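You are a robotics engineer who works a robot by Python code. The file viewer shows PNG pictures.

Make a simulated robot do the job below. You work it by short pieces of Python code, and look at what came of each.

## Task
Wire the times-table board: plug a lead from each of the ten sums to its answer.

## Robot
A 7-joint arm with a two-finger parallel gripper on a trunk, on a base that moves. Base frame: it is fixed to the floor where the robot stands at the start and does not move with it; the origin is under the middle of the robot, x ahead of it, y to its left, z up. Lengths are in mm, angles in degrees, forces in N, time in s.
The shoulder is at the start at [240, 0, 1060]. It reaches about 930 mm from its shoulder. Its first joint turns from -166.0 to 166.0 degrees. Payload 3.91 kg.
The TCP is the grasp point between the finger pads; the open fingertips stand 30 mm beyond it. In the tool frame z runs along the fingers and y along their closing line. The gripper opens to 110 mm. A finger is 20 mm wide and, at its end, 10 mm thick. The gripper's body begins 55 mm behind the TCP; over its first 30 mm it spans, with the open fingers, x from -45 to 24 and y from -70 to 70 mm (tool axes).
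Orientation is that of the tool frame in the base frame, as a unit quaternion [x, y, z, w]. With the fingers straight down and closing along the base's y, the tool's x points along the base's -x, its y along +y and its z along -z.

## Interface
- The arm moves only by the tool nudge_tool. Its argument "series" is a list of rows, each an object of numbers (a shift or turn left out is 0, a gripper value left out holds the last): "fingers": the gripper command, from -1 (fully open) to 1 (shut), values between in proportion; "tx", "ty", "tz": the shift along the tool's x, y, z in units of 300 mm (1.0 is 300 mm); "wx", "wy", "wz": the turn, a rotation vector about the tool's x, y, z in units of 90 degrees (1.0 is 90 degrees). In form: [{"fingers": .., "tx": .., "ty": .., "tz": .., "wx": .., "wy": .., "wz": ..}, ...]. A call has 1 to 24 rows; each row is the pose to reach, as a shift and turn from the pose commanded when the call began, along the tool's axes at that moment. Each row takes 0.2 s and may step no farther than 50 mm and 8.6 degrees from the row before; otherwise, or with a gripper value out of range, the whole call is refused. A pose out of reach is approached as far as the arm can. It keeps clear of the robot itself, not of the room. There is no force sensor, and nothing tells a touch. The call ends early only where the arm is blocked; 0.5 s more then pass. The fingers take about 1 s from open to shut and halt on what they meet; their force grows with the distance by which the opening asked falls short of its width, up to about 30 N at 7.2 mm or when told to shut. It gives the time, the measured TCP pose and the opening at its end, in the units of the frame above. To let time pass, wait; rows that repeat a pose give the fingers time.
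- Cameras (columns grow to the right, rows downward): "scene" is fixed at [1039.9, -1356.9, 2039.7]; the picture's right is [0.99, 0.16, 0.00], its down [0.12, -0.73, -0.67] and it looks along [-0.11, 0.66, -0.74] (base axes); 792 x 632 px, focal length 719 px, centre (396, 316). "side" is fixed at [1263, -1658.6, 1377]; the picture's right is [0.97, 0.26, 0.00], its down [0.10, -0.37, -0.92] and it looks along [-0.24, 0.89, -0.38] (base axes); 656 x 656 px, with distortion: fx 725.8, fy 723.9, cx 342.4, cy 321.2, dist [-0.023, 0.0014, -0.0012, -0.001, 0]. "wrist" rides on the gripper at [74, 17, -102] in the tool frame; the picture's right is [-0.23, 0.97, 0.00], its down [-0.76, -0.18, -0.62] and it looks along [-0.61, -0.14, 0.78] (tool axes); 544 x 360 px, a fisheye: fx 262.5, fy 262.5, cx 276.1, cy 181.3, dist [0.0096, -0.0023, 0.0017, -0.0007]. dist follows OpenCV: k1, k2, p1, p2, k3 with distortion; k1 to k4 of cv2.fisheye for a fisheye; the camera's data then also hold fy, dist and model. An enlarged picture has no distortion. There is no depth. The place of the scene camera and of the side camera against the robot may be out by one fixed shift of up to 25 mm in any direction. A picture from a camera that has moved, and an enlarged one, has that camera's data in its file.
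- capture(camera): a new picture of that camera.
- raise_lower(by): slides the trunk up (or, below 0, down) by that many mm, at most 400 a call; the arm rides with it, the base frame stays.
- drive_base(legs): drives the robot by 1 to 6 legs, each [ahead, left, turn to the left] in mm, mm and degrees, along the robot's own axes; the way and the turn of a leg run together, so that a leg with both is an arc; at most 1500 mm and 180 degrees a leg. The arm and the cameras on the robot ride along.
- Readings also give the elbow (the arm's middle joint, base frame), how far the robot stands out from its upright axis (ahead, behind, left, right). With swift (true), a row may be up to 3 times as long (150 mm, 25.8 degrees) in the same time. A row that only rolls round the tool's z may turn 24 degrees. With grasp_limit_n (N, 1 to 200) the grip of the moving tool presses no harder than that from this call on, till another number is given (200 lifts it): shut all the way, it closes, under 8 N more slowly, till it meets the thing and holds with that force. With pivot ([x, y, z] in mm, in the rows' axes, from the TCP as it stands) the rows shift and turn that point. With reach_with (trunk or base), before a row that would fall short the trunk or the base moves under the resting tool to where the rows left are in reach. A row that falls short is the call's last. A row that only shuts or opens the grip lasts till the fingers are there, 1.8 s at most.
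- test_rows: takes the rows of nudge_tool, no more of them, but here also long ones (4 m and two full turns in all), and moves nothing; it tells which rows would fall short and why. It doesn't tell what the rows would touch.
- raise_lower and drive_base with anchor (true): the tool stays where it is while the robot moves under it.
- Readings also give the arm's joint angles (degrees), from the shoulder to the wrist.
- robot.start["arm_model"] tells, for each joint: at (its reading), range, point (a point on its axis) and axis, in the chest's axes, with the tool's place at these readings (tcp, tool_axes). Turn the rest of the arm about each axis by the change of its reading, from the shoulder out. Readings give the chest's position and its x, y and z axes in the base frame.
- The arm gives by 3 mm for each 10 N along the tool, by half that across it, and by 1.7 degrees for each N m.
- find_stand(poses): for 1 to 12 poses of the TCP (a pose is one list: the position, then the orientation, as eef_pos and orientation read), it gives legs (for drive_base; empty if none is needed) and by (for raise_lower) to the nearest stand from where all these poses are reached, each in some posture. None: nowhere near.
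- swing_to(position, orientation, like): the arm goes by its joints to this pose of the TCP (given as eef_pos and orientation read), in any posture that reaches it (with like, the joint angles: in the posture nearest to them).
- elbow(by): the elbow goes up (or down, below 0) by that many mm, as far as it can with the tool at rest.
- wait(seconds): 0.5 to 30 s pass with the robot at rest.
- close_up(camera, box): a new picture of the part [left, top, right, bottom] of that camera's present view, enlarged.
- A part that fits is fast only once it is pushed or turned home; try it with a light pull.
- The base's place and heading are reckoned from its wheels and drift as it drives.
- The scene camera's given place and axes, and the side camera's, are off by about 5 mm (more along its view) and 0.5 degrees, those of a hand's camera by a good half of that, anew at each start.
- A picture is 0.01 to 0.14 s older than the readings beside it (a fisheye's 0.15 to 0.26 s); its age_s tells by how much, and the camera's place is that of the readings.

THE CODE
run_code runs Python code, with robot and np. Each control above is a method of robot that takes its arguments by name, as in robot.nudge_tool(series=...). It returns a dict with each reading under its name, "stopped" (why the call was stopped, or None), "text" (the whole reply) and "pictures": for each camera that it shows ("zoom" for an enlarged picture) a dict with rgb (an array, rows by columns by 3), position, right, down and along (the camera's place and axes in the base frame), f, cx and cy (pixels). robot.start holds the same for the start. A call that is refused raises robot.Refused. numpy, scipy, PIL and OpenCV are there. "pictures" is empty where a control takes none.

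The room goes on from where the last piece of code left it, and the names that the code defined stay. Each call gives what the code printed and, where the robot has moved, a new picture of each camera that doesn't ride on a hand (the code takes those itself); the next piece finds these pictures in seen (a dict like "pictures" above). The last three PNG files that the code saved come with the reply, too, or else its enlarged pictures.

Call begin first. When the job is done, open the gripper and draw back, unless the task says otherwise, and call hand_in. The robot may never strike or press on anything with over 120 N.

Request:
begin()

```text
The code runs in /workdir/runs/start0.
time_s: 0.0
eef_pos: [347.6, -334.2, 1110.8]
orientation: [-0.001, 1.0, 0.0, 0.0]
width: 110.2
joint angles: [4.1, 114.4, 61.1, 117.5, 54.5, 101.5, 48.3]
elbow: [557.5, -55.6, 1226.0]
trunk travel left (down, up): [-575.0, 107.0]
robot x, y, heading: [3.7, 2.3, -0.3]
stands out: [635.0, 340.0, 340.0, 403.0]
chest position: [140.3, 0.6, 1060.2]
chest axes: [[1.0, 0.0, 0.0], [0.0, 1.0, 0.0], [0.0, 0.0, 1.0]]
at 0 s; pictures: scene, side
```

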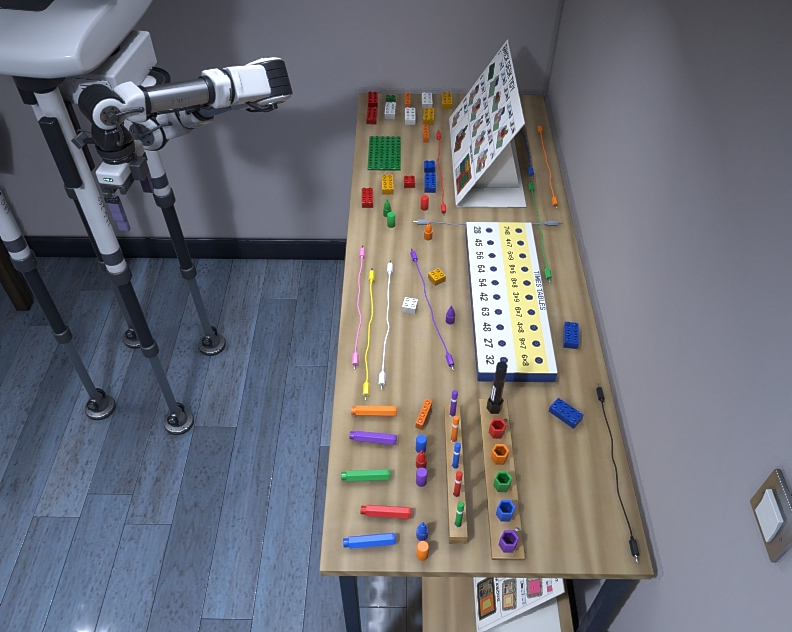

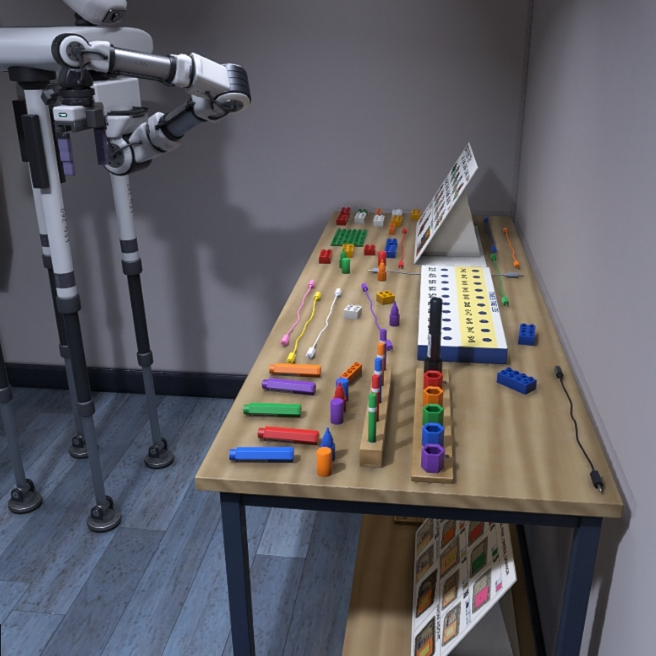

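```python
import json, time
for k,v in robot.start.items():
    if k!='pictures': print(k, v)
for c,p in robot.start['pictures'].items():
    print(c, {k:(v if k!='rgb' else v.shape) for k,v in p.items()})
r=robot.close_up(camera='scene', box=[440,200,600,400])
r=robot.close_up(camera='scene', box=[330,200,490,420])
r=robot.close_up(camera='scene', box=[400,100,600,300])
print(r['text'])
```

```text
stopped None
text time_s: 0.0
eef_pos: [347.6, -334.2, 1110.8]
orientation: [-0.001, 1.0, 0.0, 0.0]
width: 110.2
joint angles: [4.1, 114.4, 61.1, 117.5, 54.5, 101.5, 48.3]
elbow: [557.5, -55.6, 1226.0]
trunk travel left (down, up): [-575.0, 107.0]
robot x, y, heading: [3.7, 2.3, -0.3]
stands out: [635.0, 340.0, 340.0, 403.0]
chest position: [140.3, 0.6, 1060.2]
chest axes: [[1.0, 0.0, 0.0], [0.0, 1.0, 0.0], [0.0, 0.0, 1.0]]
time_s 0.0
eef_pos [347.6, -334.2, 1110.8]
orientation [-0.001, 1.0, 0.0, 0.0]
width 110.2
joint angles [4.1, 114.4, 61.1, 117.5, 54.5, 101.5, 48.3]
elbow [557.5, -55.6, 1226.0]
trunk travel left (down, up) [-575.0, 107.0]
robot x, y, heading [3.7, 2.3, -0.3]
stands out [635.0, 340.0, 340.0, 403.0]
chest position [140.3, 0.6, 1060.2]
chest axes [[1.0, 0.0, 0.0], [0.0, 1.0, 0.0], [0.0, 0.0, 1.0]]
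arm_model {'at': [4.09, 114.38, 61.12, 117.55, 54.47, 101.49, 48.31], 'range': [[-164.0, 164.0], [-66.0, 124.0], [-147.0, 147.0], [2.0, 147.0], [-164.0, 164.0], [-115.0, 115.0], [-172.0, 172.0]], 'point': [[100.0, 0.0, 100.0], [100.0, 0.0, 0.0], [198.1, -7.0, 44.6], [417.8, -53.7, 164.1], [366.9, -154.1, 207.2], [207.3, -333.2, 255.9], [207.3, -333.2, 185.9]], 'axis': [[0.0, 0.0, -1.0], [-0.0714, -0.9974, 0.0], [0.9085, -0.065, 0.4128], [0.3261, -0.5076, -0.7975], [-0.6519, -0.7316, 0.1992], [0.7466, -0.6653, 0.0001], [0.0001, 0.0, -1.0]], 'slides': [False, False, False, False, False, False, False], 'tcp': [207.3, -333.2, 50.9], 'tool_axes': [[-1.0, 0.0002, -0.0001], [0.0002, 1.0, 0.0], [0.0001, 0.0, -1.0]]}
scene {'position': array([ 1039.9, -1356.9,  2039.7]), 'right': array([0.9869, 0.1611, 0.    ]), 'down': array([ 0.1198, -0.7339, -0.6686]), 'along': array([-0.1077,  0.6599, -0.7436]), 'f': 718.8, 'cx': 396.0, 'cy': 316.0, 'age_s': 0.021, 'rgb': (632, 792, 3)}
wrist {'position': array([ 272.8, -314.2, 1213.9]), 'right': array([0.227 , 0.9739, 0.0013]), 'down': array([ 0.7623, -0.1785,  0.6222]), 'along': array([ 0.6062, -0.1403, -0.7829]), 'f': 262.5, 'cx': 276.1, 'cy': 181.3, 'fy': 262.5, 'dist': array([ 0.0096, -0.0023,  0.0017, -0.0007]), 'model': 'fisheye', 'age_s': 0.165, 'rgb': (360, 544, 3)}
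side {'position': array([ 1263. , -1658.6,  1377. ]), 'right': array([0.9657, 0.2597, 0.    ]), 'down': array([ 0.0994, -0.3698, -0.9238]), 'along': array([-0.2399,  0.8921, -0.3829]), 'f': 725.8, 'cx': 342.4, 'cy': 321.2, 'fy': 723.9, 'dist': array([-0.023 ,  0.0014, -0.0012, -0.001 ,  0.    ]), 'model': 'radial', 'age_s': 0.03, 'rgb': (656, 656, 3)}
3.16 times; it has an f, cx and cy of its own
at 0 s; pictures: 002_zoom.png, 003_zoom.png, 004_zoom.png
```

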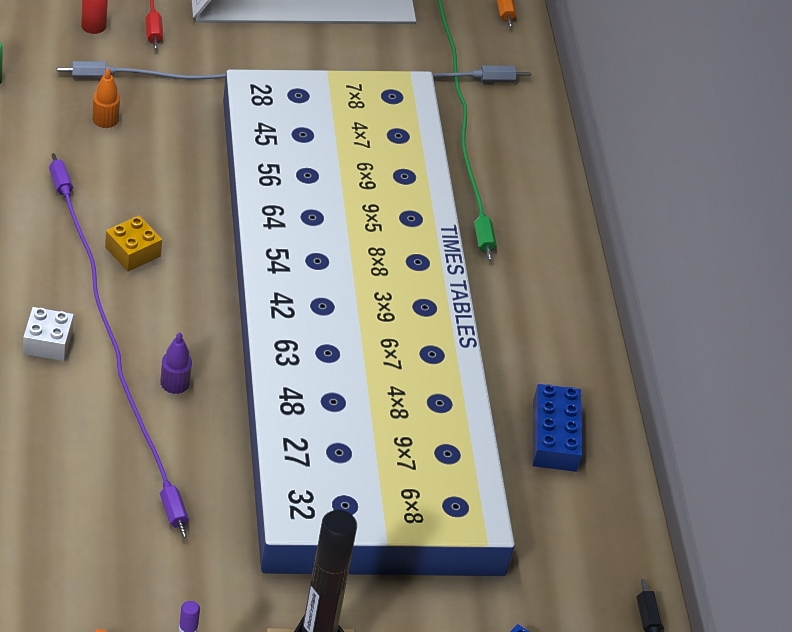

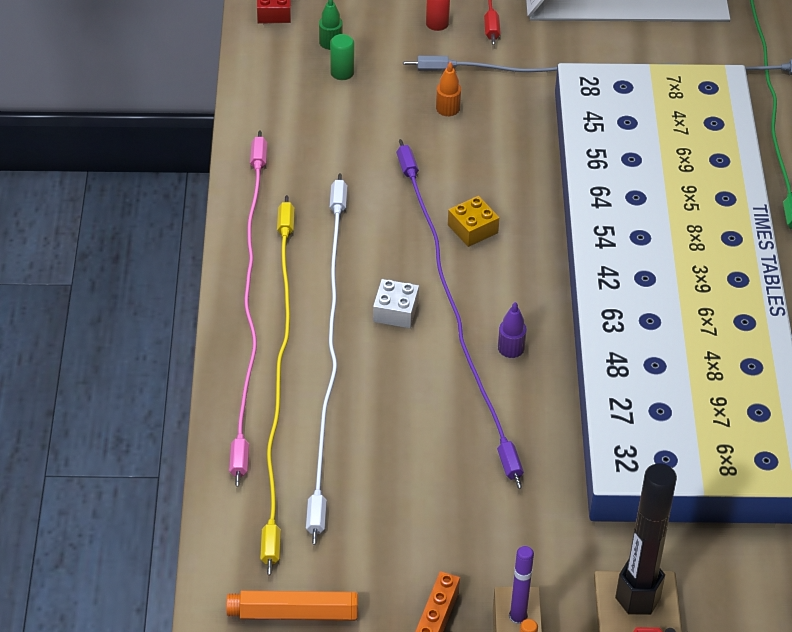

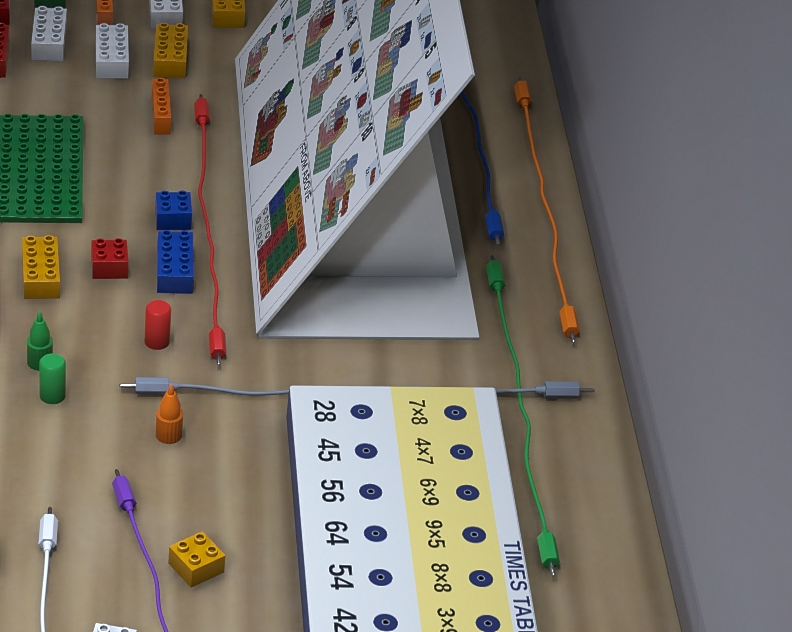

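```python
import cv2
from PIL import Image
from scipy.spatial.transform import Rotation as Rot
np.set_printoptions(precision=2, suppress=True, linewidth=160)
def camR(p): return np.array([p['right'],p['down'],p['along']],float)
def ray(p,uv):
    u,v=uv; fx=p['f']; fy=p.get('fy',fx)
    m=p.get('model')
    K=np.array([[fx,0,p['cx']],[0,fy,p['cy']],[0,0,1.]])
    if m=='fisheye':
        x,y=(u-p['cx'])/fx,(v-p['cy'])/fy
        td=np.hypot(x,y); k=p['dist']; t=td
        for _ in range(10): t=td/(1+k[0]*t**2+k[1]*t**4+k[2]*t**6+k[3]*t**8)
        d=np.array([np.sin(t)*x/max(td,1e-9),np.sin(t)*y/max(td,1e-9),np.cos(t)])
    elif m=='radial':
        q=cv2.undistortPoints(np.array([[[u,v]]],float),K,np.array(p['dist']))[0,0]; d=np.array([q[0],q[1],1])
    else: d=np.array([(u-p['cx'])/fx,(v-p['cy'])/fy,1])
    d=camR(p).T@d
    return np.array(p['position'],float), d/np.linalg.norm(d)
def proj(p,X):
    X=np.atleast_2d(np.array(X,float)); c=(X-p['position'])@camR(p).T
    fx=p['f']; fy=p.get('fy',fx); m=p.get('model')
    if m=='fisheye':
        r=np.hypot(c[:,0],c[:,1]); t=np.arctan2(r,c[:,2]); k=p['dist']
        td=t*(1+k[0]*t**2+k[1]*t**4+k[2]*t**6+k[3]*t**8)
        x=c[:,0]/np.maximum(r,1e-9)*td; y=c[:,1]/np.maximum(r,1e-9)*td
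    else:
        x=c[:,0]/c[:,2]; y=c[:,1]/c[:,2]
        if m=='radial':
            k1,k2,p1,p2,k3=p['dist']; r2=x*x+y*y; s=1+k1*r2+k2*r2**2+k3*r2**3
            x,y=x*s+2*p1*x*y+p2*(r2+2*x*x), y*s+p1*(r2+2*y*y)+2*p2*x*y
    return np.stack([x*fx+p['cx'],y*fy+p['cy']],1)
def onz(p,uv,z):
    o,d=ray(p,uv); return o+d*(z-o[2])/d[2]
def tri(rs):
    A=np.zeros((3,3));b=np.zeros(3)
    for o,d in rs:
        M=np.eye(3)-np.outer(d,d);A+=M;b+=M@o
    X=np.linalg.solve(A,b)
    return X,[float(np.linalg.norm(np.cross(X-o,d))) for o,d in rs]
def zoom(cam,box): return robot.close_up(camera=cam,box=[int(b) for b in box])['pictures']['zoom']
def save(a,n): Image.fromarray(a).save(n)
S=robot.start['pictures']['scene']; D=robot.start['pictures']['side']
for n,a,b in [('tableNL',(320,572),(196,478)),('tableNR',(654,574),(623,505)),('tableFL',(360,93),(337,210)),('boardNR',(557,373),(507,348)),('boardFL',(466,222),(421,265)),('boardFR',(531,223),(486,267)),('cardtop',(507,40),(470,143)),('pen top',(502,362),(436,298))]:
    print(n,tri([ray(S,a),ray(D,b)]))
z1=zoom('side',[30,70,150,190]); z2=zoom('side',[400,240,540,380]); z3=zoom('side',[270,260,410,400])
```

```text
tableNL (array([ 822.36, -857.43,  759.61]), [3.888103903419747, 3.888103903419657])
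tableNR (array([1420.14, -765.43,  760.44]), [3.5225193712693392, 3.5225193712695955])
tableFL (array([586.99, 742.1 , 763.64]), [10.692385069499482, 10.692385069499585])
boardNR (array([1235.64, -361.68,  798.41]), [4.327557782406713, 4.327557782406317])
boardFL (array([992.57, 106.53, 796.93]), [4.546049557743534, 4.546049557743435])
boardFR (array([1158.66,  124.16,  800.73]), [1.6031129893826914, 1.603112989382851])
cardtop (array([1043.86,  661.04, 1025.38]), [6.936068017821626, 6.936068017821837])
pen top (array([1107.43, -449.71,  920.56]), [2.8709083923075314, 2.8709083923076255])
at 0 s; pictures: 005_zoom.png, 006_zoom.png, 007_zoom.png
```

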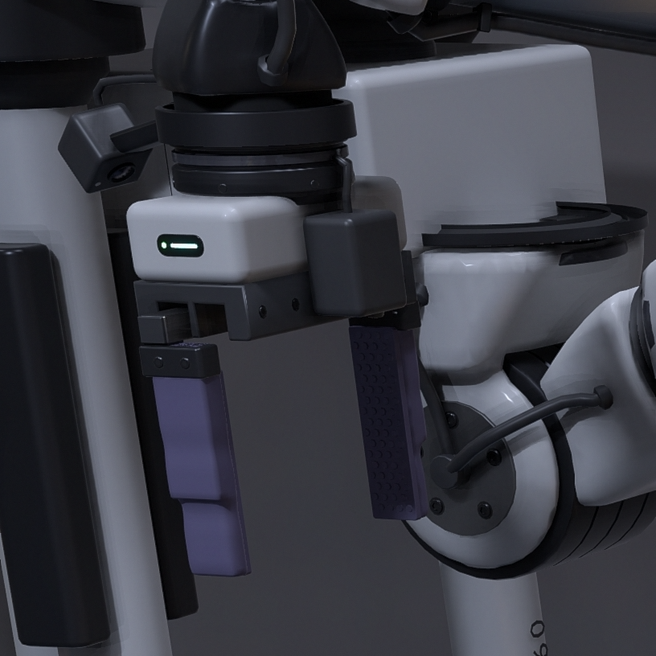

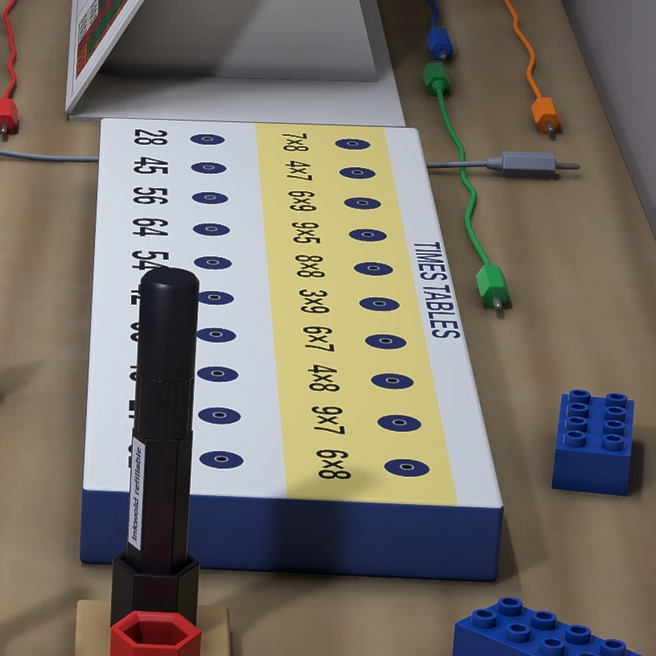

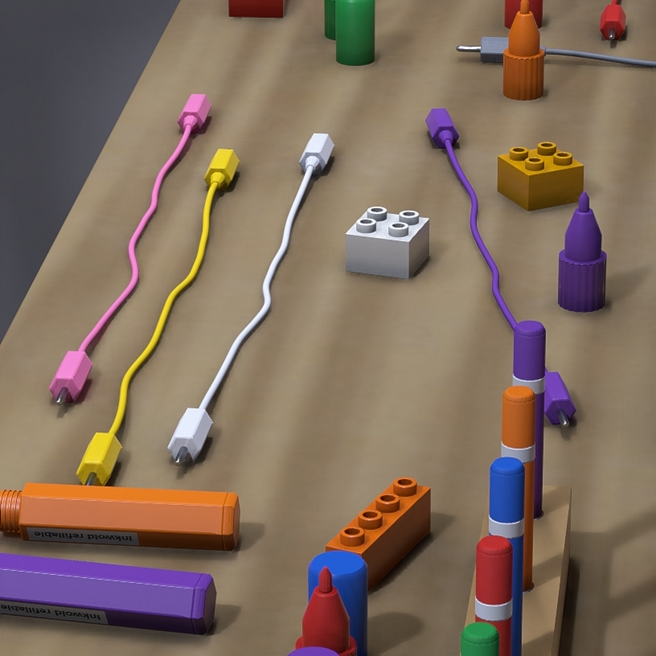

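```python
def ortho(pics,z,xr,yr,s=1.0,yaw=0):
    # image: up = +x(table u), left = +y
    xs=np.arange(xr[1],xr[0],-s); ys=np.arange(yr[1],yr[0],-s)
    Y,X=np.meshgrid(ys,xs)
    c,sn=np.cos(np.radians(yaw)),np.sin(np.radians(yaw))
    P=np.stack([X.ravel()*c-Y.ravel()*sn,X.ravel()*sn+Y.ravel()*c,np.full(X.size,z)],1)
    out=np.zeros(X.shape+(3,),np.uint8)
    for p in pics:
        uv=proj(p,P).astype(np.float32); h,w=p['rgb'].shape[:2]
        front=((P-p['position'])@p['along'])>0
        m=((uv[:,0]>=0)&(uv[:,0]<w-1)&(uv[:,1]>=0)&(uv[:,1]<h-1)&front).reshape(X.shape)
        im=cv2.remap(p['rgb'],uv[:,0].reshape(X.shape),uv[:,1].reshape(X.shape),cv2.INTER_CUBIC)
        out[m]=im[m]
    return out
def grid(im,xr,yr,s,step=100):
    im=im.copy()
    for x in range(int(np.ceil(xr[0]/step))*step,int(xr[1])+1,step):
        r=int((xr[1]-x)/s); cv2.line(im,(0,r),(12,r),(255,255,0),1); cv2.putText(im,str(x),(14,r+4),0,0.4,(255,255,0),1)
        for y in range(int(np.ceil(yr[0]/step))*step,int(yr[1])+1,step):
            c=int((yr[1]-y)/s); cv2.drawMarker(im,(c,r),(0,255,255),cv2.MARKER_CROSS,5,1)
    for y in range(int(np.ceil(yr[0]/step))*step,int(yr[1])+1,step):
        c=int((yr[1]-y)/s); cv2.putText(im,str(y),(c-12,12),0,0.4,(255,255,0),1)
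    return im
def scene_tiles():
    out=[]
    for t in (80,200,320,440):
        for l in (320,490):
            out.append(zoom('scene',[l,t,l+176,t+140]))
    return out
T0=scene_tiles()
xr=(550,1480);yr=(-880,860)
save(grid(ortho(T0,765,xr,yr,1.1),xr,yr,1.1),'map.png')
```

```text
at 0 s; pictures: map.png
```

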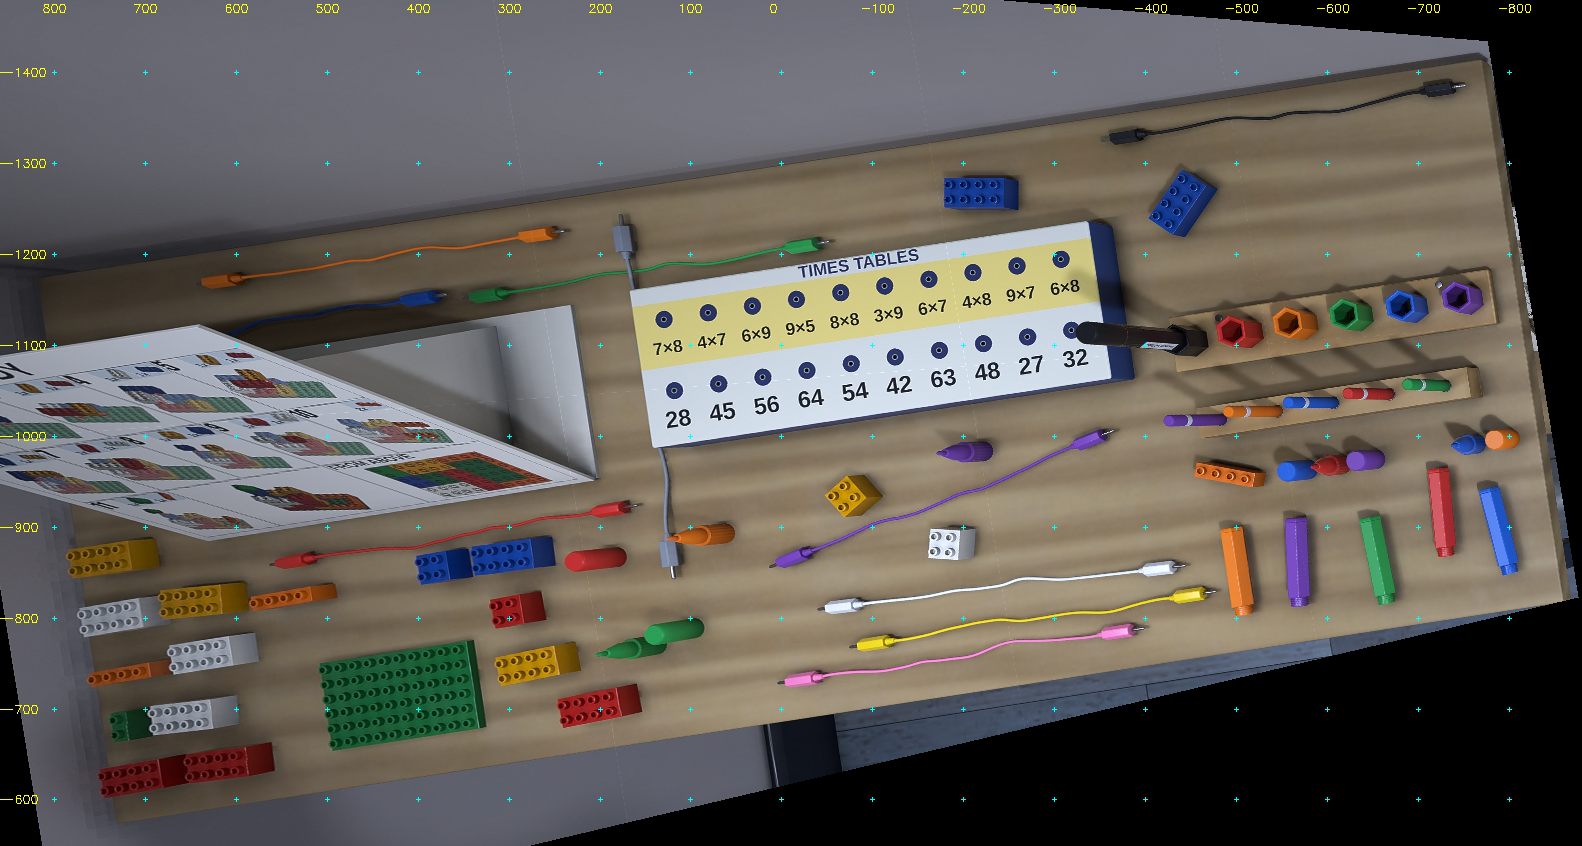

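```python
YAW=8.5
RT=Rot.from_euler('z',YAW,degrees=True).as_matrix()   # table->base
def t2b(p): return RT@np.array(p,float)
def b2t(p): return RT.T@np.array(p,float)
ST={'r':robot.start}
def upd(r):
    if 'eef_pos' in r: ST['r']=r
    return r
def pose():
    r=ST['r']; return np.array(r['eef_pos'],float), Rot.from_quat(r['orientation']).as_matrix()
def show():
    r=ST['r']; p,R=pose()
    print('t',r['time_s'],'tcp(table)',b2t(p),'z',b2t(R[:,2]),'x',b2t(R[:,0]),'w',r['width'],'q',r['joint angles'],'elbow',b2t(r['elbow']),'base',r['robot x, y, heading'],'trunk',r['trunk travel left (down, up)'],'stop',r['stopped'])
r=upd(robot.drive_base(legs=[[0,0,8.8],[210,-290,0]])); print(r['text']); show()
r=robot.capture(camera='wrist'); print(r.keys()); save(r['pictures']['wrist']['rgb'],'w.png')
```

```text
time_s: 3.7
eef_pos: [655.5, -537.7, 1110.3]
orientation: [-0.075, 0.997, 0.001, 0.0]
width: 110.2
joint angles: [4.1, 114.4, 61.1, 117.5, 54.5, 101.5, 48.3]
elbow: [822.3, -233.5, 1223.5]
trunk travel left (down, up): [-575.0, 107.0]
robot x, y, heading: [261.3, -259.6, 8.4]
stands out: [635.0, 340.0, 340.0, 403.0]
chest position: [399.7, -239.9, 1059.8]
chest axes: [[0.9887, 0.1502, -0.0002], [-0.1502, 0.9887, 0.0003], [0.0003, -0.0002, 1.0]]
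t 3.7 tcp(table) [ 568.82 -628.68 1110.3 ] z [ 0.  0. -1.] x [-1. -0. -0.] w 110.2 q [4.1, 114.4, 61.1, 117.5, 54.5, 101.5, 48.3] elbow [ 778.75 -352.48 1223.5 ] base [261.3, -259.6, 8.4] trunk [-575.0, 107.0] stop None
dict_keys(['stopped', 'text', 'taken', 'pictures'])
at 4 s; pictures: scene, side, w.png
```

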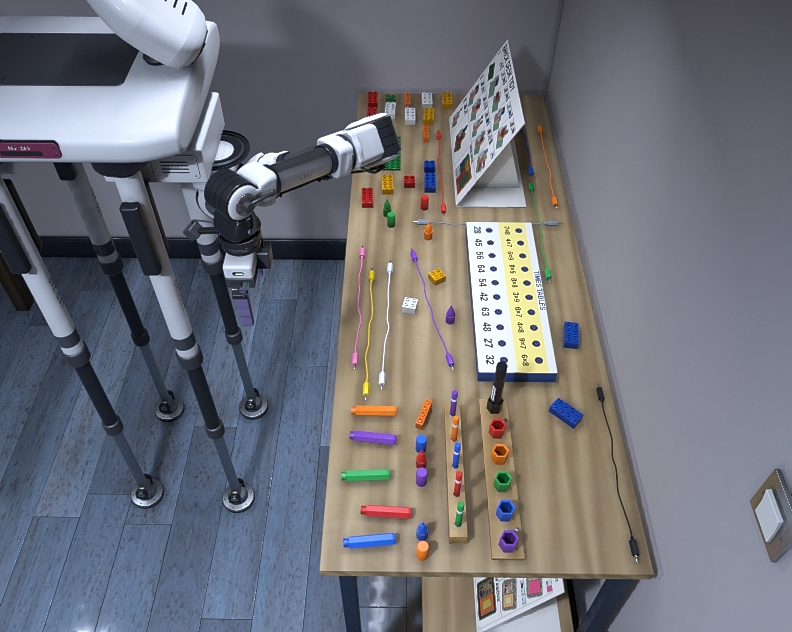

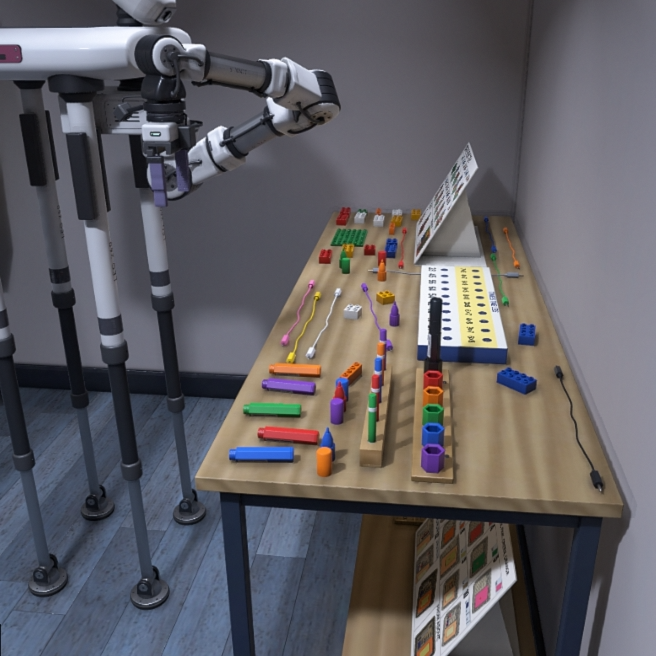

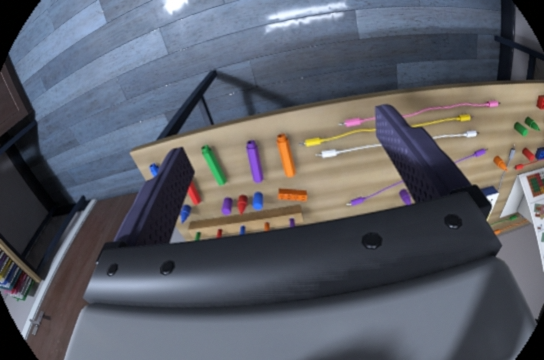

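```python
def ORI(psi,th,roll=0):
    """tool axes in table frame. psi: azimuth of the camera side; th>0: body leans to camera side"""
    c=np.array([np.cos(np.radians(psi)),np.sin(np.radians(psi)),0]); k=np.array([0,0,1.]); t=np.radians(th)
    z=-np.cos(t)*k-np.sin(t)*c; x=np.cos(t)*c-np.sin(t)*k; y=np.cross(z,x)
    R=np.stack([x,y,z],1)
    if roll: R=Rot.from_rotvec(c*np.radians(roll)).as_matrix()@R
    return R
def tpose():
    p,R=pose(); return RT.T@p, RT.T@R
def sync():
    ST['cp'],ST['cR']=tpose()
sync(); ST['f']=-1.0
def fval(w): return float(np.clip(1-2*w/110.,-1,1))
def mkrows(way,step=40,astep=7.5,p0=None,R0=None,ease=True):
    p0=ST['cp'] if p0 is None else p0; R0=ST['cR'] if R0 is None else R0
    out=[]
    for p1,R1 in way:
        p1=np.array(p1,float); R1=R0 if R1 is None else R1
        rv=Rot.from_matrix(R0.T@R1).as_rotvec()
        n=max(1,int(np.ceil(np.linalg.norm(p1-p0)/step-1e-6)),int(np.ceil(np.degrees(np.linalg.norm(rv))/astep-1e-6)))
        for i in range(1,n+1):
            s=i/n; out.append((p0+(p1-p0)*s,R0@Rot.from_rotvec(rv*s).as_matrix()))
        p0,R0=p1,R1
    return out
def torows(ps,f=None):
    rows=[]
    for p,R in ps:
        d=ST['cR'].T@(p-ST['cp'])/300; w=np.degrees(Rot.from_matrix(ST['cR'].T@R).as_rotvec())/90
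        row=dict(tx=float(d[0]),ty=float(d[1]),tz=float(d[2]),wx=float(w[0]),wy=float(w[1]),wz=float(w[2]))
        if f is not None: row['fingers']=float(f)
        rows.append(row)
    return rows
def runposes(ps,f=None,tol=4,**kw):
    if f is not None: ST['f']=f
    for i in range(0,len(ps),24):
        ch=ps[i:i+24]
        r=upd(robot.nudge_tool(series=torows(ch,ST['f']),**kw))
        ST['cp'],ST['cR']=ch[-1]
        p,R=tpose(); e=p-ST['cp']; ea=np.degrees(Rot.from_matrix(R@ST['cR'].T).as_rotvec())
        ST['e'],ST['ea']=e,ea
        if r['stopped'] or np.linalg.norm(e)>tol or np.linalg.norm(ea)>3:
            print('!! off',e,ea,r['stopped']); print(r['text'])
            if r['stopped']: sync()
            raise RuntimeError('move off')
    return r
def go(p=None,R=None,f=None,step=40,astep=7.5,**kw):
    return runposes(mkrows([(ST['cp'] if p is None else p,R)],step,astep),f,**kw)
def test(way):
    ps=[(np.array(p,float),R) for p,R in way]
    r=robot.test_rows(series=torows(ps)); return r['text']
def totab(p):
    q=dict(p)
    for k in ('position','right','down','along'): q[k]=RT.T@np.array(p[k],float)
    return q
def wcap():
    r=robot.capture(camera='wrist'); return totab(r['pictures']['wrist'])
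print(test([([930,-290,1000],ORI(180,0))]))
go([800,-400,1100],ORI(180,0)); go([930,-290,1000],ORI(180,0)); show(); print(ST['e'],ST['ea']); print(ST['r']['text']); print(ST['r']['pictures'].keys())
w=wcap(); save(cv2.resize(w['rgb'],None,fx=2,fy=2,interpolation=cv2.INTER_CUBIC),'w.png')
```

```text
every row is in reach
t 7.5 tcp(table) [ 930.46 -292.65  999.8 ] z [-0.  0. -1.] x [-1. -0.  0.] w 110.2 q [-54.5, 100.6, 76.5, 105.6, 75.8, 99.9, 126.4] elbow [ 692.48  -30.59 1132.5 ] base [261.5, -259.9, 8.4] trunk [-575.0, 107.0] stop None
[ 0.46 -2.65 -0.2 ] [0.01 0.11 0.1 ]
time_s: 7.5
eef_pos: [963.5, -151.9, 999.8]
orientation: [-0.075, 0.997, 0.0, -0.001]
width: 110.2
joint angles: [-54.5, 100.6, 76.5, 105.6, 75.8, 99.9, 126.4]
elbow: [689.4, 72.1, 1132.5]
joints allow a turn about the tool's z of: [40.0, -300.0]
trunk travel left (down, up): [-575.0, 107.0]
robot x, y, heading: [261.5, -259.9, 8.4]
stands out: [761.0, 340.0, 340.0, 340.0]
chest position: [399.9, -240.9, 1060.5]
chest axes: [[0.9887, 0.1502, 0.0002], [-0.1502, 0.9887, 0.0001], [-0.0002, -0.0001, 1.0]]
dict_keys([])
at 7 s; pictures: scene, side, w.png
```

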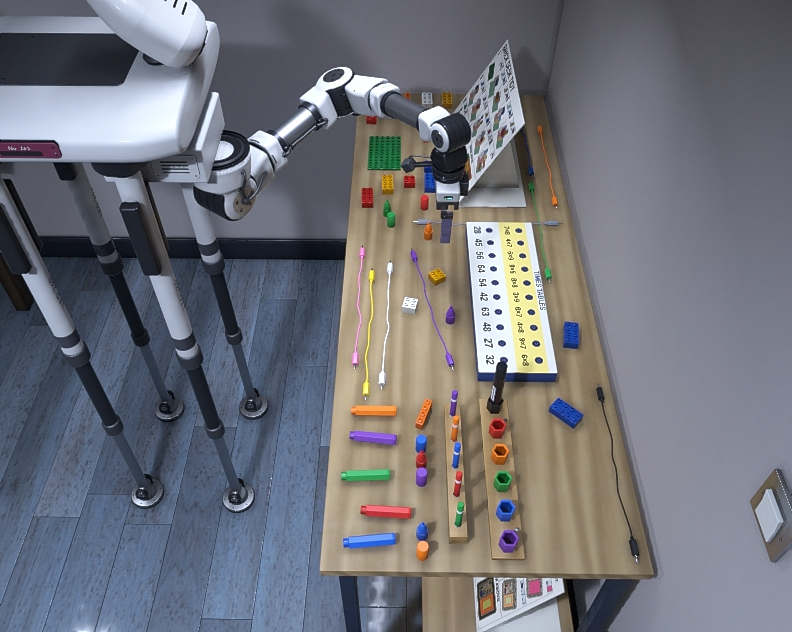

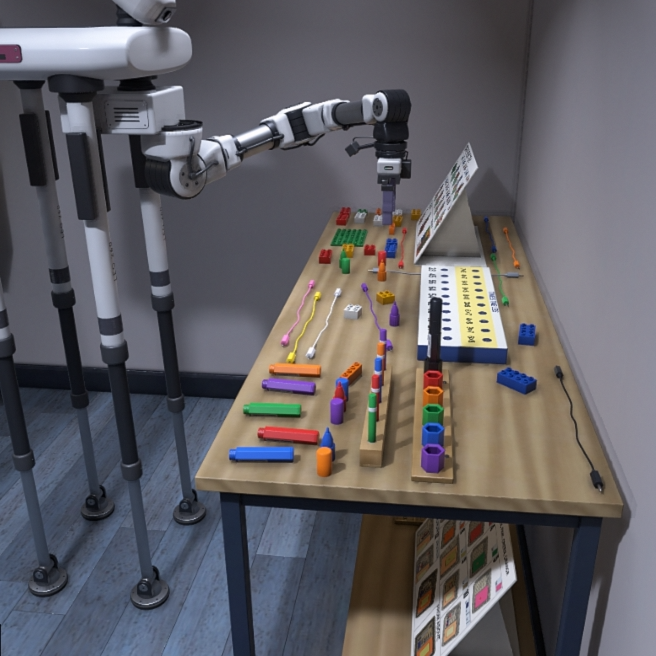

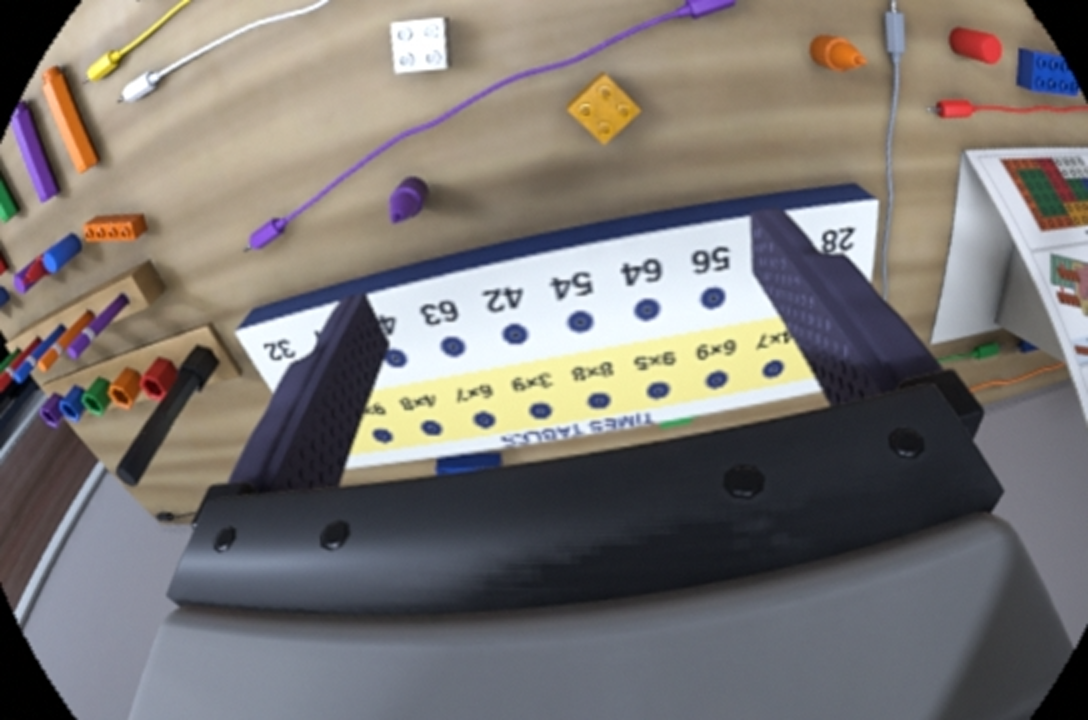

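```python
for i in range(3):
    r=upd(robot.wait(seconds=0.5)); p,R=tpose(); print(p-ST['cp'], r['robot x, y, heading'], r['chest position'])
for d in ([0,0,-10],[0,0,-10],[0,0,-10],[10,0,0],[10,0,0],[0,10,0],[0,10,0],[0,-20,0],[30,0,0]):
    go(ST['cp']+d); print(d,ST['e'],ST['ea'],ST['r']['robot x, y, heading'],ST['r']['chest position'],ST['r']['time_s'])
def wz(box): return totab(zoom('wrist',box))
z=wz([200,80,380,200]); print({k:v for k,v in z.items() if k!='rgb'}, z['rgb'].shape)
w=wcap(); print({k:v for k,v in w.items() if k!='rgb'})
z=wz([250,100,340,160]); print({k:v for k,v in z.items() if k!='rgb'}, z['rgb'].shape)
```

```text
[ 0.42 -2.24 -0.4 ] [261.5, -259.9, 8.4] [400.0, -240.8, 1060.4]
[ 0.31 -2.32 -0.3 ] [261.5, -259.9, 8.4] [400.0, -240.8, 1060.4]
[ 0.31 -2.32 -0.3 ] [261.5, -259.9, 8.4] [400.0, -240.8, 1060.4]
[0, 0, -10] [-0.   -3.08 -0.2 ] [ 0.11 -0.01  0.1 ] [261.5, -259.9, 8.4] [400.0, -240.9, 1060.4] 9.6
[0, 0, -10] [-0.88 -2.14  0.5 ] [ 0.11 -0.01  0.1 ] [261.5, -259.9, 8.4] [400.0, -240.8, 1060.4] 10.3
[0, 0, -10] [ 0.38 -1.83 -0.5 ] [ 0.11 -0.01  0.1 ] [261.5, -259.9, 8.4] [400.0, -240.8, 1060.4] 11.0
[10, 0, 0] [ 1.32 -1.74  0.1 ] [0.12 0.11 0.1 ] [261.5, -259.9, 8.4] [400.1, -240.8, 1060.4] 11.6
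[10, 0, 0] [-0.73 -1.31 -1.4 ] [ 0.11 -0.01  0.1 ] [261.5, -259.9, 8.4] [399.9, -240.8, 1060.4] 12.3
[0, 10, 0] [ 0.26  0.07 -0.8 ] [ 0.11 -0.01  0.1 ] [261.5, -259.8, 8.4] [400.0, -240.7, 1060.4] 12.8
[0, 10, 0] [-0.29  0.56 -0.4 ] [ 0.11 -0.01  0.1 ] [261.5, -259.8, 8.4] [400.0, -240.8, 1060.4] 13.3
[0, -20, 0] [ 0.21 -0.44  0.3 ] [ 0.11 -0.01  0.1 ] [261.5, -259.9, 8.4] [400.0, -240.7, 1060.4] 14.0
[30, 0, 0] [-1.69 -1.81 -1.8 ] [0.12 0.11 0.1 ] [261.5, -259.9, 8.4] [399.9, -240.8, 1060.4] 14.6
{'position': array([ 906.24, -272.04, 1072.7 ]), 'right': array([ 0.23,  0.97, -0.  ]), 'down': array([ 0.76, -0.18,  0.62]), 'along': array([ 0.61, -0.14, -0.78]), 'f': 721.5, 'cx': 226.2, 'cy': 399.6, 'age_s': 0.181} (544, 544, 3)
{'position': array([ 906.24, -272.04, 1072.7 ]), 'right': array([ 0.23,  0.97, -0.  ]), 'down': array([ 0.76, -0.18,  0.62]), 'along': array([ 0.61, -0.14, -0.78]), 'f': 262.5, 'cx': 276.1, 'cy': 181.3, 'fy': 262.5, 'dist': array([ 0.01, -0.  ,  0.  , -0.  ]), 'model': 'fisheye', 'age_s': 0.181}
{'position': array([ 906.24, -272.04, 1072.7 ]), 'right': array([ 0.23,  0.97, -0.  ]), 'down': array([ 0.76, -0.18,  0.62]), 'along': array([ 0.61, -0.14, -0.78]), 'f': 1515.1, 'cx': 155.6, 'cy': 580.7, 'age_s': 0.181} (544, 544, 3)
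at 15 s; pictures: scene, side, 036_zoom.png, 038_zoom.png
```

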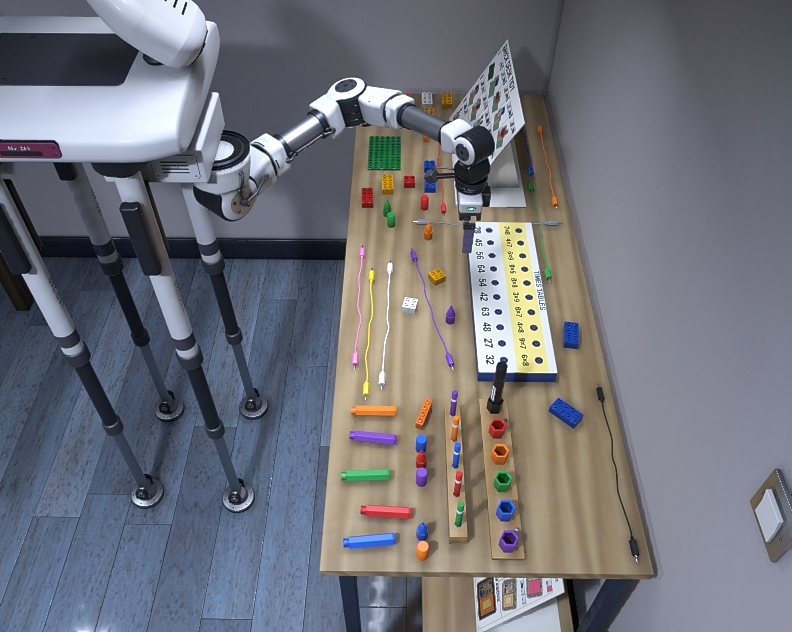

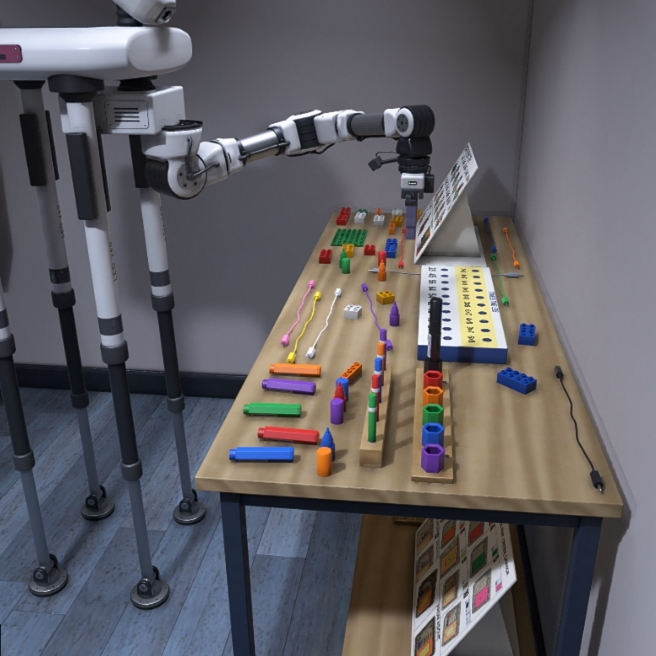

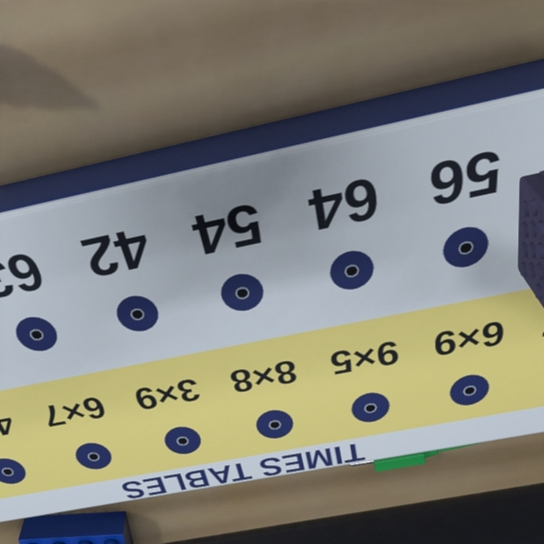

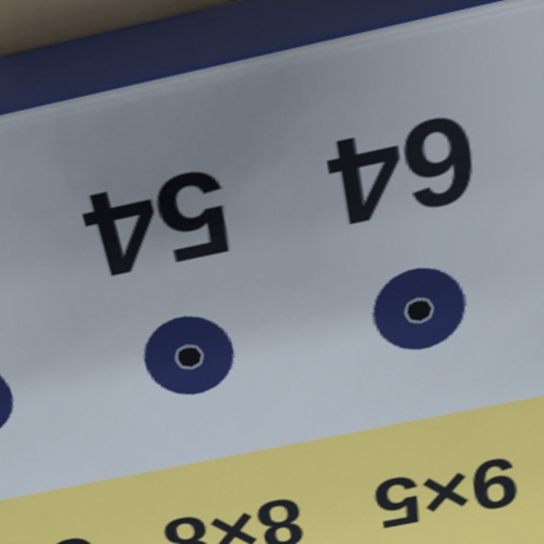

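```python
def find_discs(p,minA=150):
    im=p['rgb'].astype(np.float32); R_,G_,B_=im[...,0],im[...,1],im[...,2]
    g=cv2.GaussianBlur(G_,(0,0),0.7)
    blue=((B_-R_>18)&(B_-G_>15)&(G_<95)).astype(np.uint8)
    blue=cv2.morphologyEx(blue,cv2.MORPH_OPEN,np.ones((2,2),np.uint8))
    cs,_=cv2.findContours(blue,cv2.RETR_EXTERNAL,cv2.CHAIN_APPROX_NONE)
    out=[]; h,w=g.shape
    for c in cs:
        A=cv2.contourArea(c)
        if A<minA or len(c)<20: continue
        x,y,ww,hh=cv2.boundingRect(c)
        if x<3 or y<3 or x+ww>w-3 or y+hh>h-3: continue
        (cx,cy),(a,b),an=cv2.fitEllipse(c)
        if abs(np.pi*a*b/4/A-1)>0.05 or min(a,b)/max(a,b)<0.25: continue
        # refine on edges
        t=np.linspace(0,2*np.pi,72,endpoint=False); ca,sa=np.cos(np.radians(an)),np.sin(np.radians(an))
        ex=a/2*np.cos(t); ey=b/2*np.sin(t); nx=np.cos(t)/a; ny=np.sin(t)/b; nn=np.hypot(nx,ny); nx/=nn; ny/=nn
        px=cx+ex*ca-ey*sa; py=cy+ex*sa+ey*ca; mx=nx*ca-ny*sa; my=nx*sa+ny*ca
        s=np.linspace(-3,4,29)
        pr=cv2.remap(g,(px[:,None]+mx[:,None]*s).astype(np.float32),(py[:,None]+my[:,None]*s).astype(np.float32),cv2.INTER_LINEAR)
        lo,hi=pr[:,0],pr[:,-1]; ok=hi-lo>30
        if ok.mean()<0.8: continue
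        fr=np.clip((pr-lo[:,None])/np.maximum(hi-lo,1)[:,None],0,1)
        off=s[-1]-(fr[:,1:]+fr[:,:-1]).sum(1)/2*0.25
        pts=np.stack([px+mx*off,py+my*off],1)[ok]
        out.append(dict(c=np.array([cx,cy]),pts=pts))
    return out
def fitcircle(P):
    A=np.c_[2*P,np.ones(len(P))]; s=np.linalg.lstsq(A,(P**2).sum(1),rcond=None)[0]
    r=np.sqrt(s[2]+s[0]**2+s[1]**2); return s[:2],r,np.std(np.linalg.norm(P-s[:2],axis=1))
def onzs(p,uv,z):
    uv=np.atleast_2d(uv); d=np.c_[(uv[:,0]-p['cx'])/p['f'],(uv[:,1]-p['cy'])/p['f'],np.ones(len(uv))]@camR(p)
    return p['position']+d*((z-p['position'][2])/d[:,2])[:,None]
def discs(p,z):
    out=[]
    for d in find_discs(p):
        P=onzs(p,d['pts'],z)[:,:2]; c,r,sd=fitcircle(P)
        if 7<r<12 and sd<0.3: out.append(dict(xy=c,r=r,sd=sd,uv=proj(p,[c[0],c[1],z])[0]))
    return out
CAL=[]
def calshot():
    upd(robot.wait(seconds=0.5))
    p=wz([141,0,411,270]); mp,mR=tpose()
    CAL.append(dict(pic=p,cp=ST['cp'].copy(),cR=ST['cR'].copy(),mp=mp,mR=mR))
    ds=discs(p,797); print(len(CAL)-1,'n',len(ds),'e',mp-ST['cp'],[np.round(d['xy'],1).tolist() for d in ds[:4]], np.mean([d['r'] for d in ds]) if ds else None, ST['r']['joint angles'])
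calshot()
for p,psi,th in [([1080,-290,940],180,0),([1080,-290,890],180,0),([1080,-200,890],180,20),([1080,-290,880],180,35),([1080,-380,890],180,20),([1080,-380,920],150,10),([1080,-290,900],120,10),([1080,-290,900],90,0),([1080,-250,900],90,-30),([1080,-290,920],180,-20),([1080,-290,900],220,10),([1080,-250,900],260,20),([1080,-250,900],270,-20),([1060,-290,920],180,10)]:
    go(p,ORI(psi,th)); calshot()
save(CAL[4]['pic']['rgb'],'a.png'); save(CAL[9]['pic']['rgb'],'b.png')
```

```text
0 n 11 e [-1.77 -1.7  -1.8 ] [[1136.6, -350.0], [1136.5, -302.6], [1136.4, -254.9], [1136.2, -207.6]] 8.98414476207561 [-49.7, 98.6, 81.0, 96.8, 80.3, 97.8, 131.5]
1 n 13 e [-0.81  0.71 -0.2 ] [[1136.0, -494.4], [1135.7, -398.6], [1135.6, -350.9], [1135.6, -303.4]] 9.046592366202223 [-36.8, 96.7, 85.9, 72.1, 84.9, 95.9, 144.2]
2 n 8 e [ 0.89 -0.15 -0.3 ] [[1137.0, -350.4], [1137.0, -302.8], [1137.0, -255.0], [1060.0, -398.2]] 9.089496690454023 [-37.0, 93.1, 88.7, 73.2, 87.4, 92.1, 143.8]
3 n 8 e [-2.11 -0.63 -2.1 ] [[1134.6, -348.7], [1134.6, -254.1], [1134.6, -207.0], [1134.6, -159.9]] 9.015304788694511 [-55.1, 91.8, 88.5, 90.5, 100.0, 75.3, 143.1]
4 n 8 e [-0.61 -0.03 -0.4 ] [[1133.7, -397.5], [1133.6, -350.0], [1133.6, -302.9], [1133.5, -255.6]] 9.003098564384446 [-52.3, 89.2, 91.5, 103.5, 120.0, 67.8, 122.6]
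5 n 11 e [ 0.06 -0.93  1.3 ] [[1134.5, -539.9], [1134.3, -492.1], [1134.3, -444.5], [1134.2, -397.2]] 9.025896693483356 [-36.8, 90.9, 88.6, 91.0, 105.3, 79.7, 124.5]
6 n 11 e [-1.49 -0.49  0.  ] [[1137.4, -539.9], [1137.5, -492.2], [1060.5, -539.8], [1137.6, -444.5]] 9.04426291579179 [-33.9, 92.8, 85.2, 80.7, 90.9, 85.5, 163.2]
!! off [ -0.64 -69.89  15.4 ] [-0.02  0.07 22.89] None
time_s: 25.9
eef_pos: [1120.7, -196.4, 915.4]
orientation: [0.246, 0.965, -0.022, 0.084]
width: 110.2
joint angles: [-36.2, 92.0, 85.0, 80.8, 90.1, 85.3, 172.5]
elbow: [782.5, 5.9, 1083.4]
out of reach, approached as far as the arm can: row 2 (row 2: joint 7 at its end (1 is at the shoulder); short by 25.0 mm and 8.0 degrees)
joints allow a turn about the tool's z of: [0.0, -340.0]
trunk travel left (down, up): [-583.0, 99.0]
robot x, y, heading: [261.5, -259.9, 8.4]
stands out: [910.0, 340.0, 340.0, 340.0]
chest position: [400.9, -240.3, 1068.5]
chest axes: [[0.9887, 0.1501, 0.0], [-0.1501, 0.9887, 0.0003], [0.0, -0.0003, 1.0]]
Traceback (most recent call last):
  File "code7", line 49, in <module>
    go(p,ORI(psi,th)); calshot()
    ~~^^^^^^^^^^^^^^^
  File "code5", line 48, in go
    return runposes(mkrows([(ST['cp'] if p is None else p,R)],step,astep),f,**kw)
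  File "code5", line 45, in runposes
    raise RuntimeError('move off')
RuntimeError: move off
at 26 s; pictures: scene, side, 053_zoom.png, 056_zoom.png, 059_zoom.png
```

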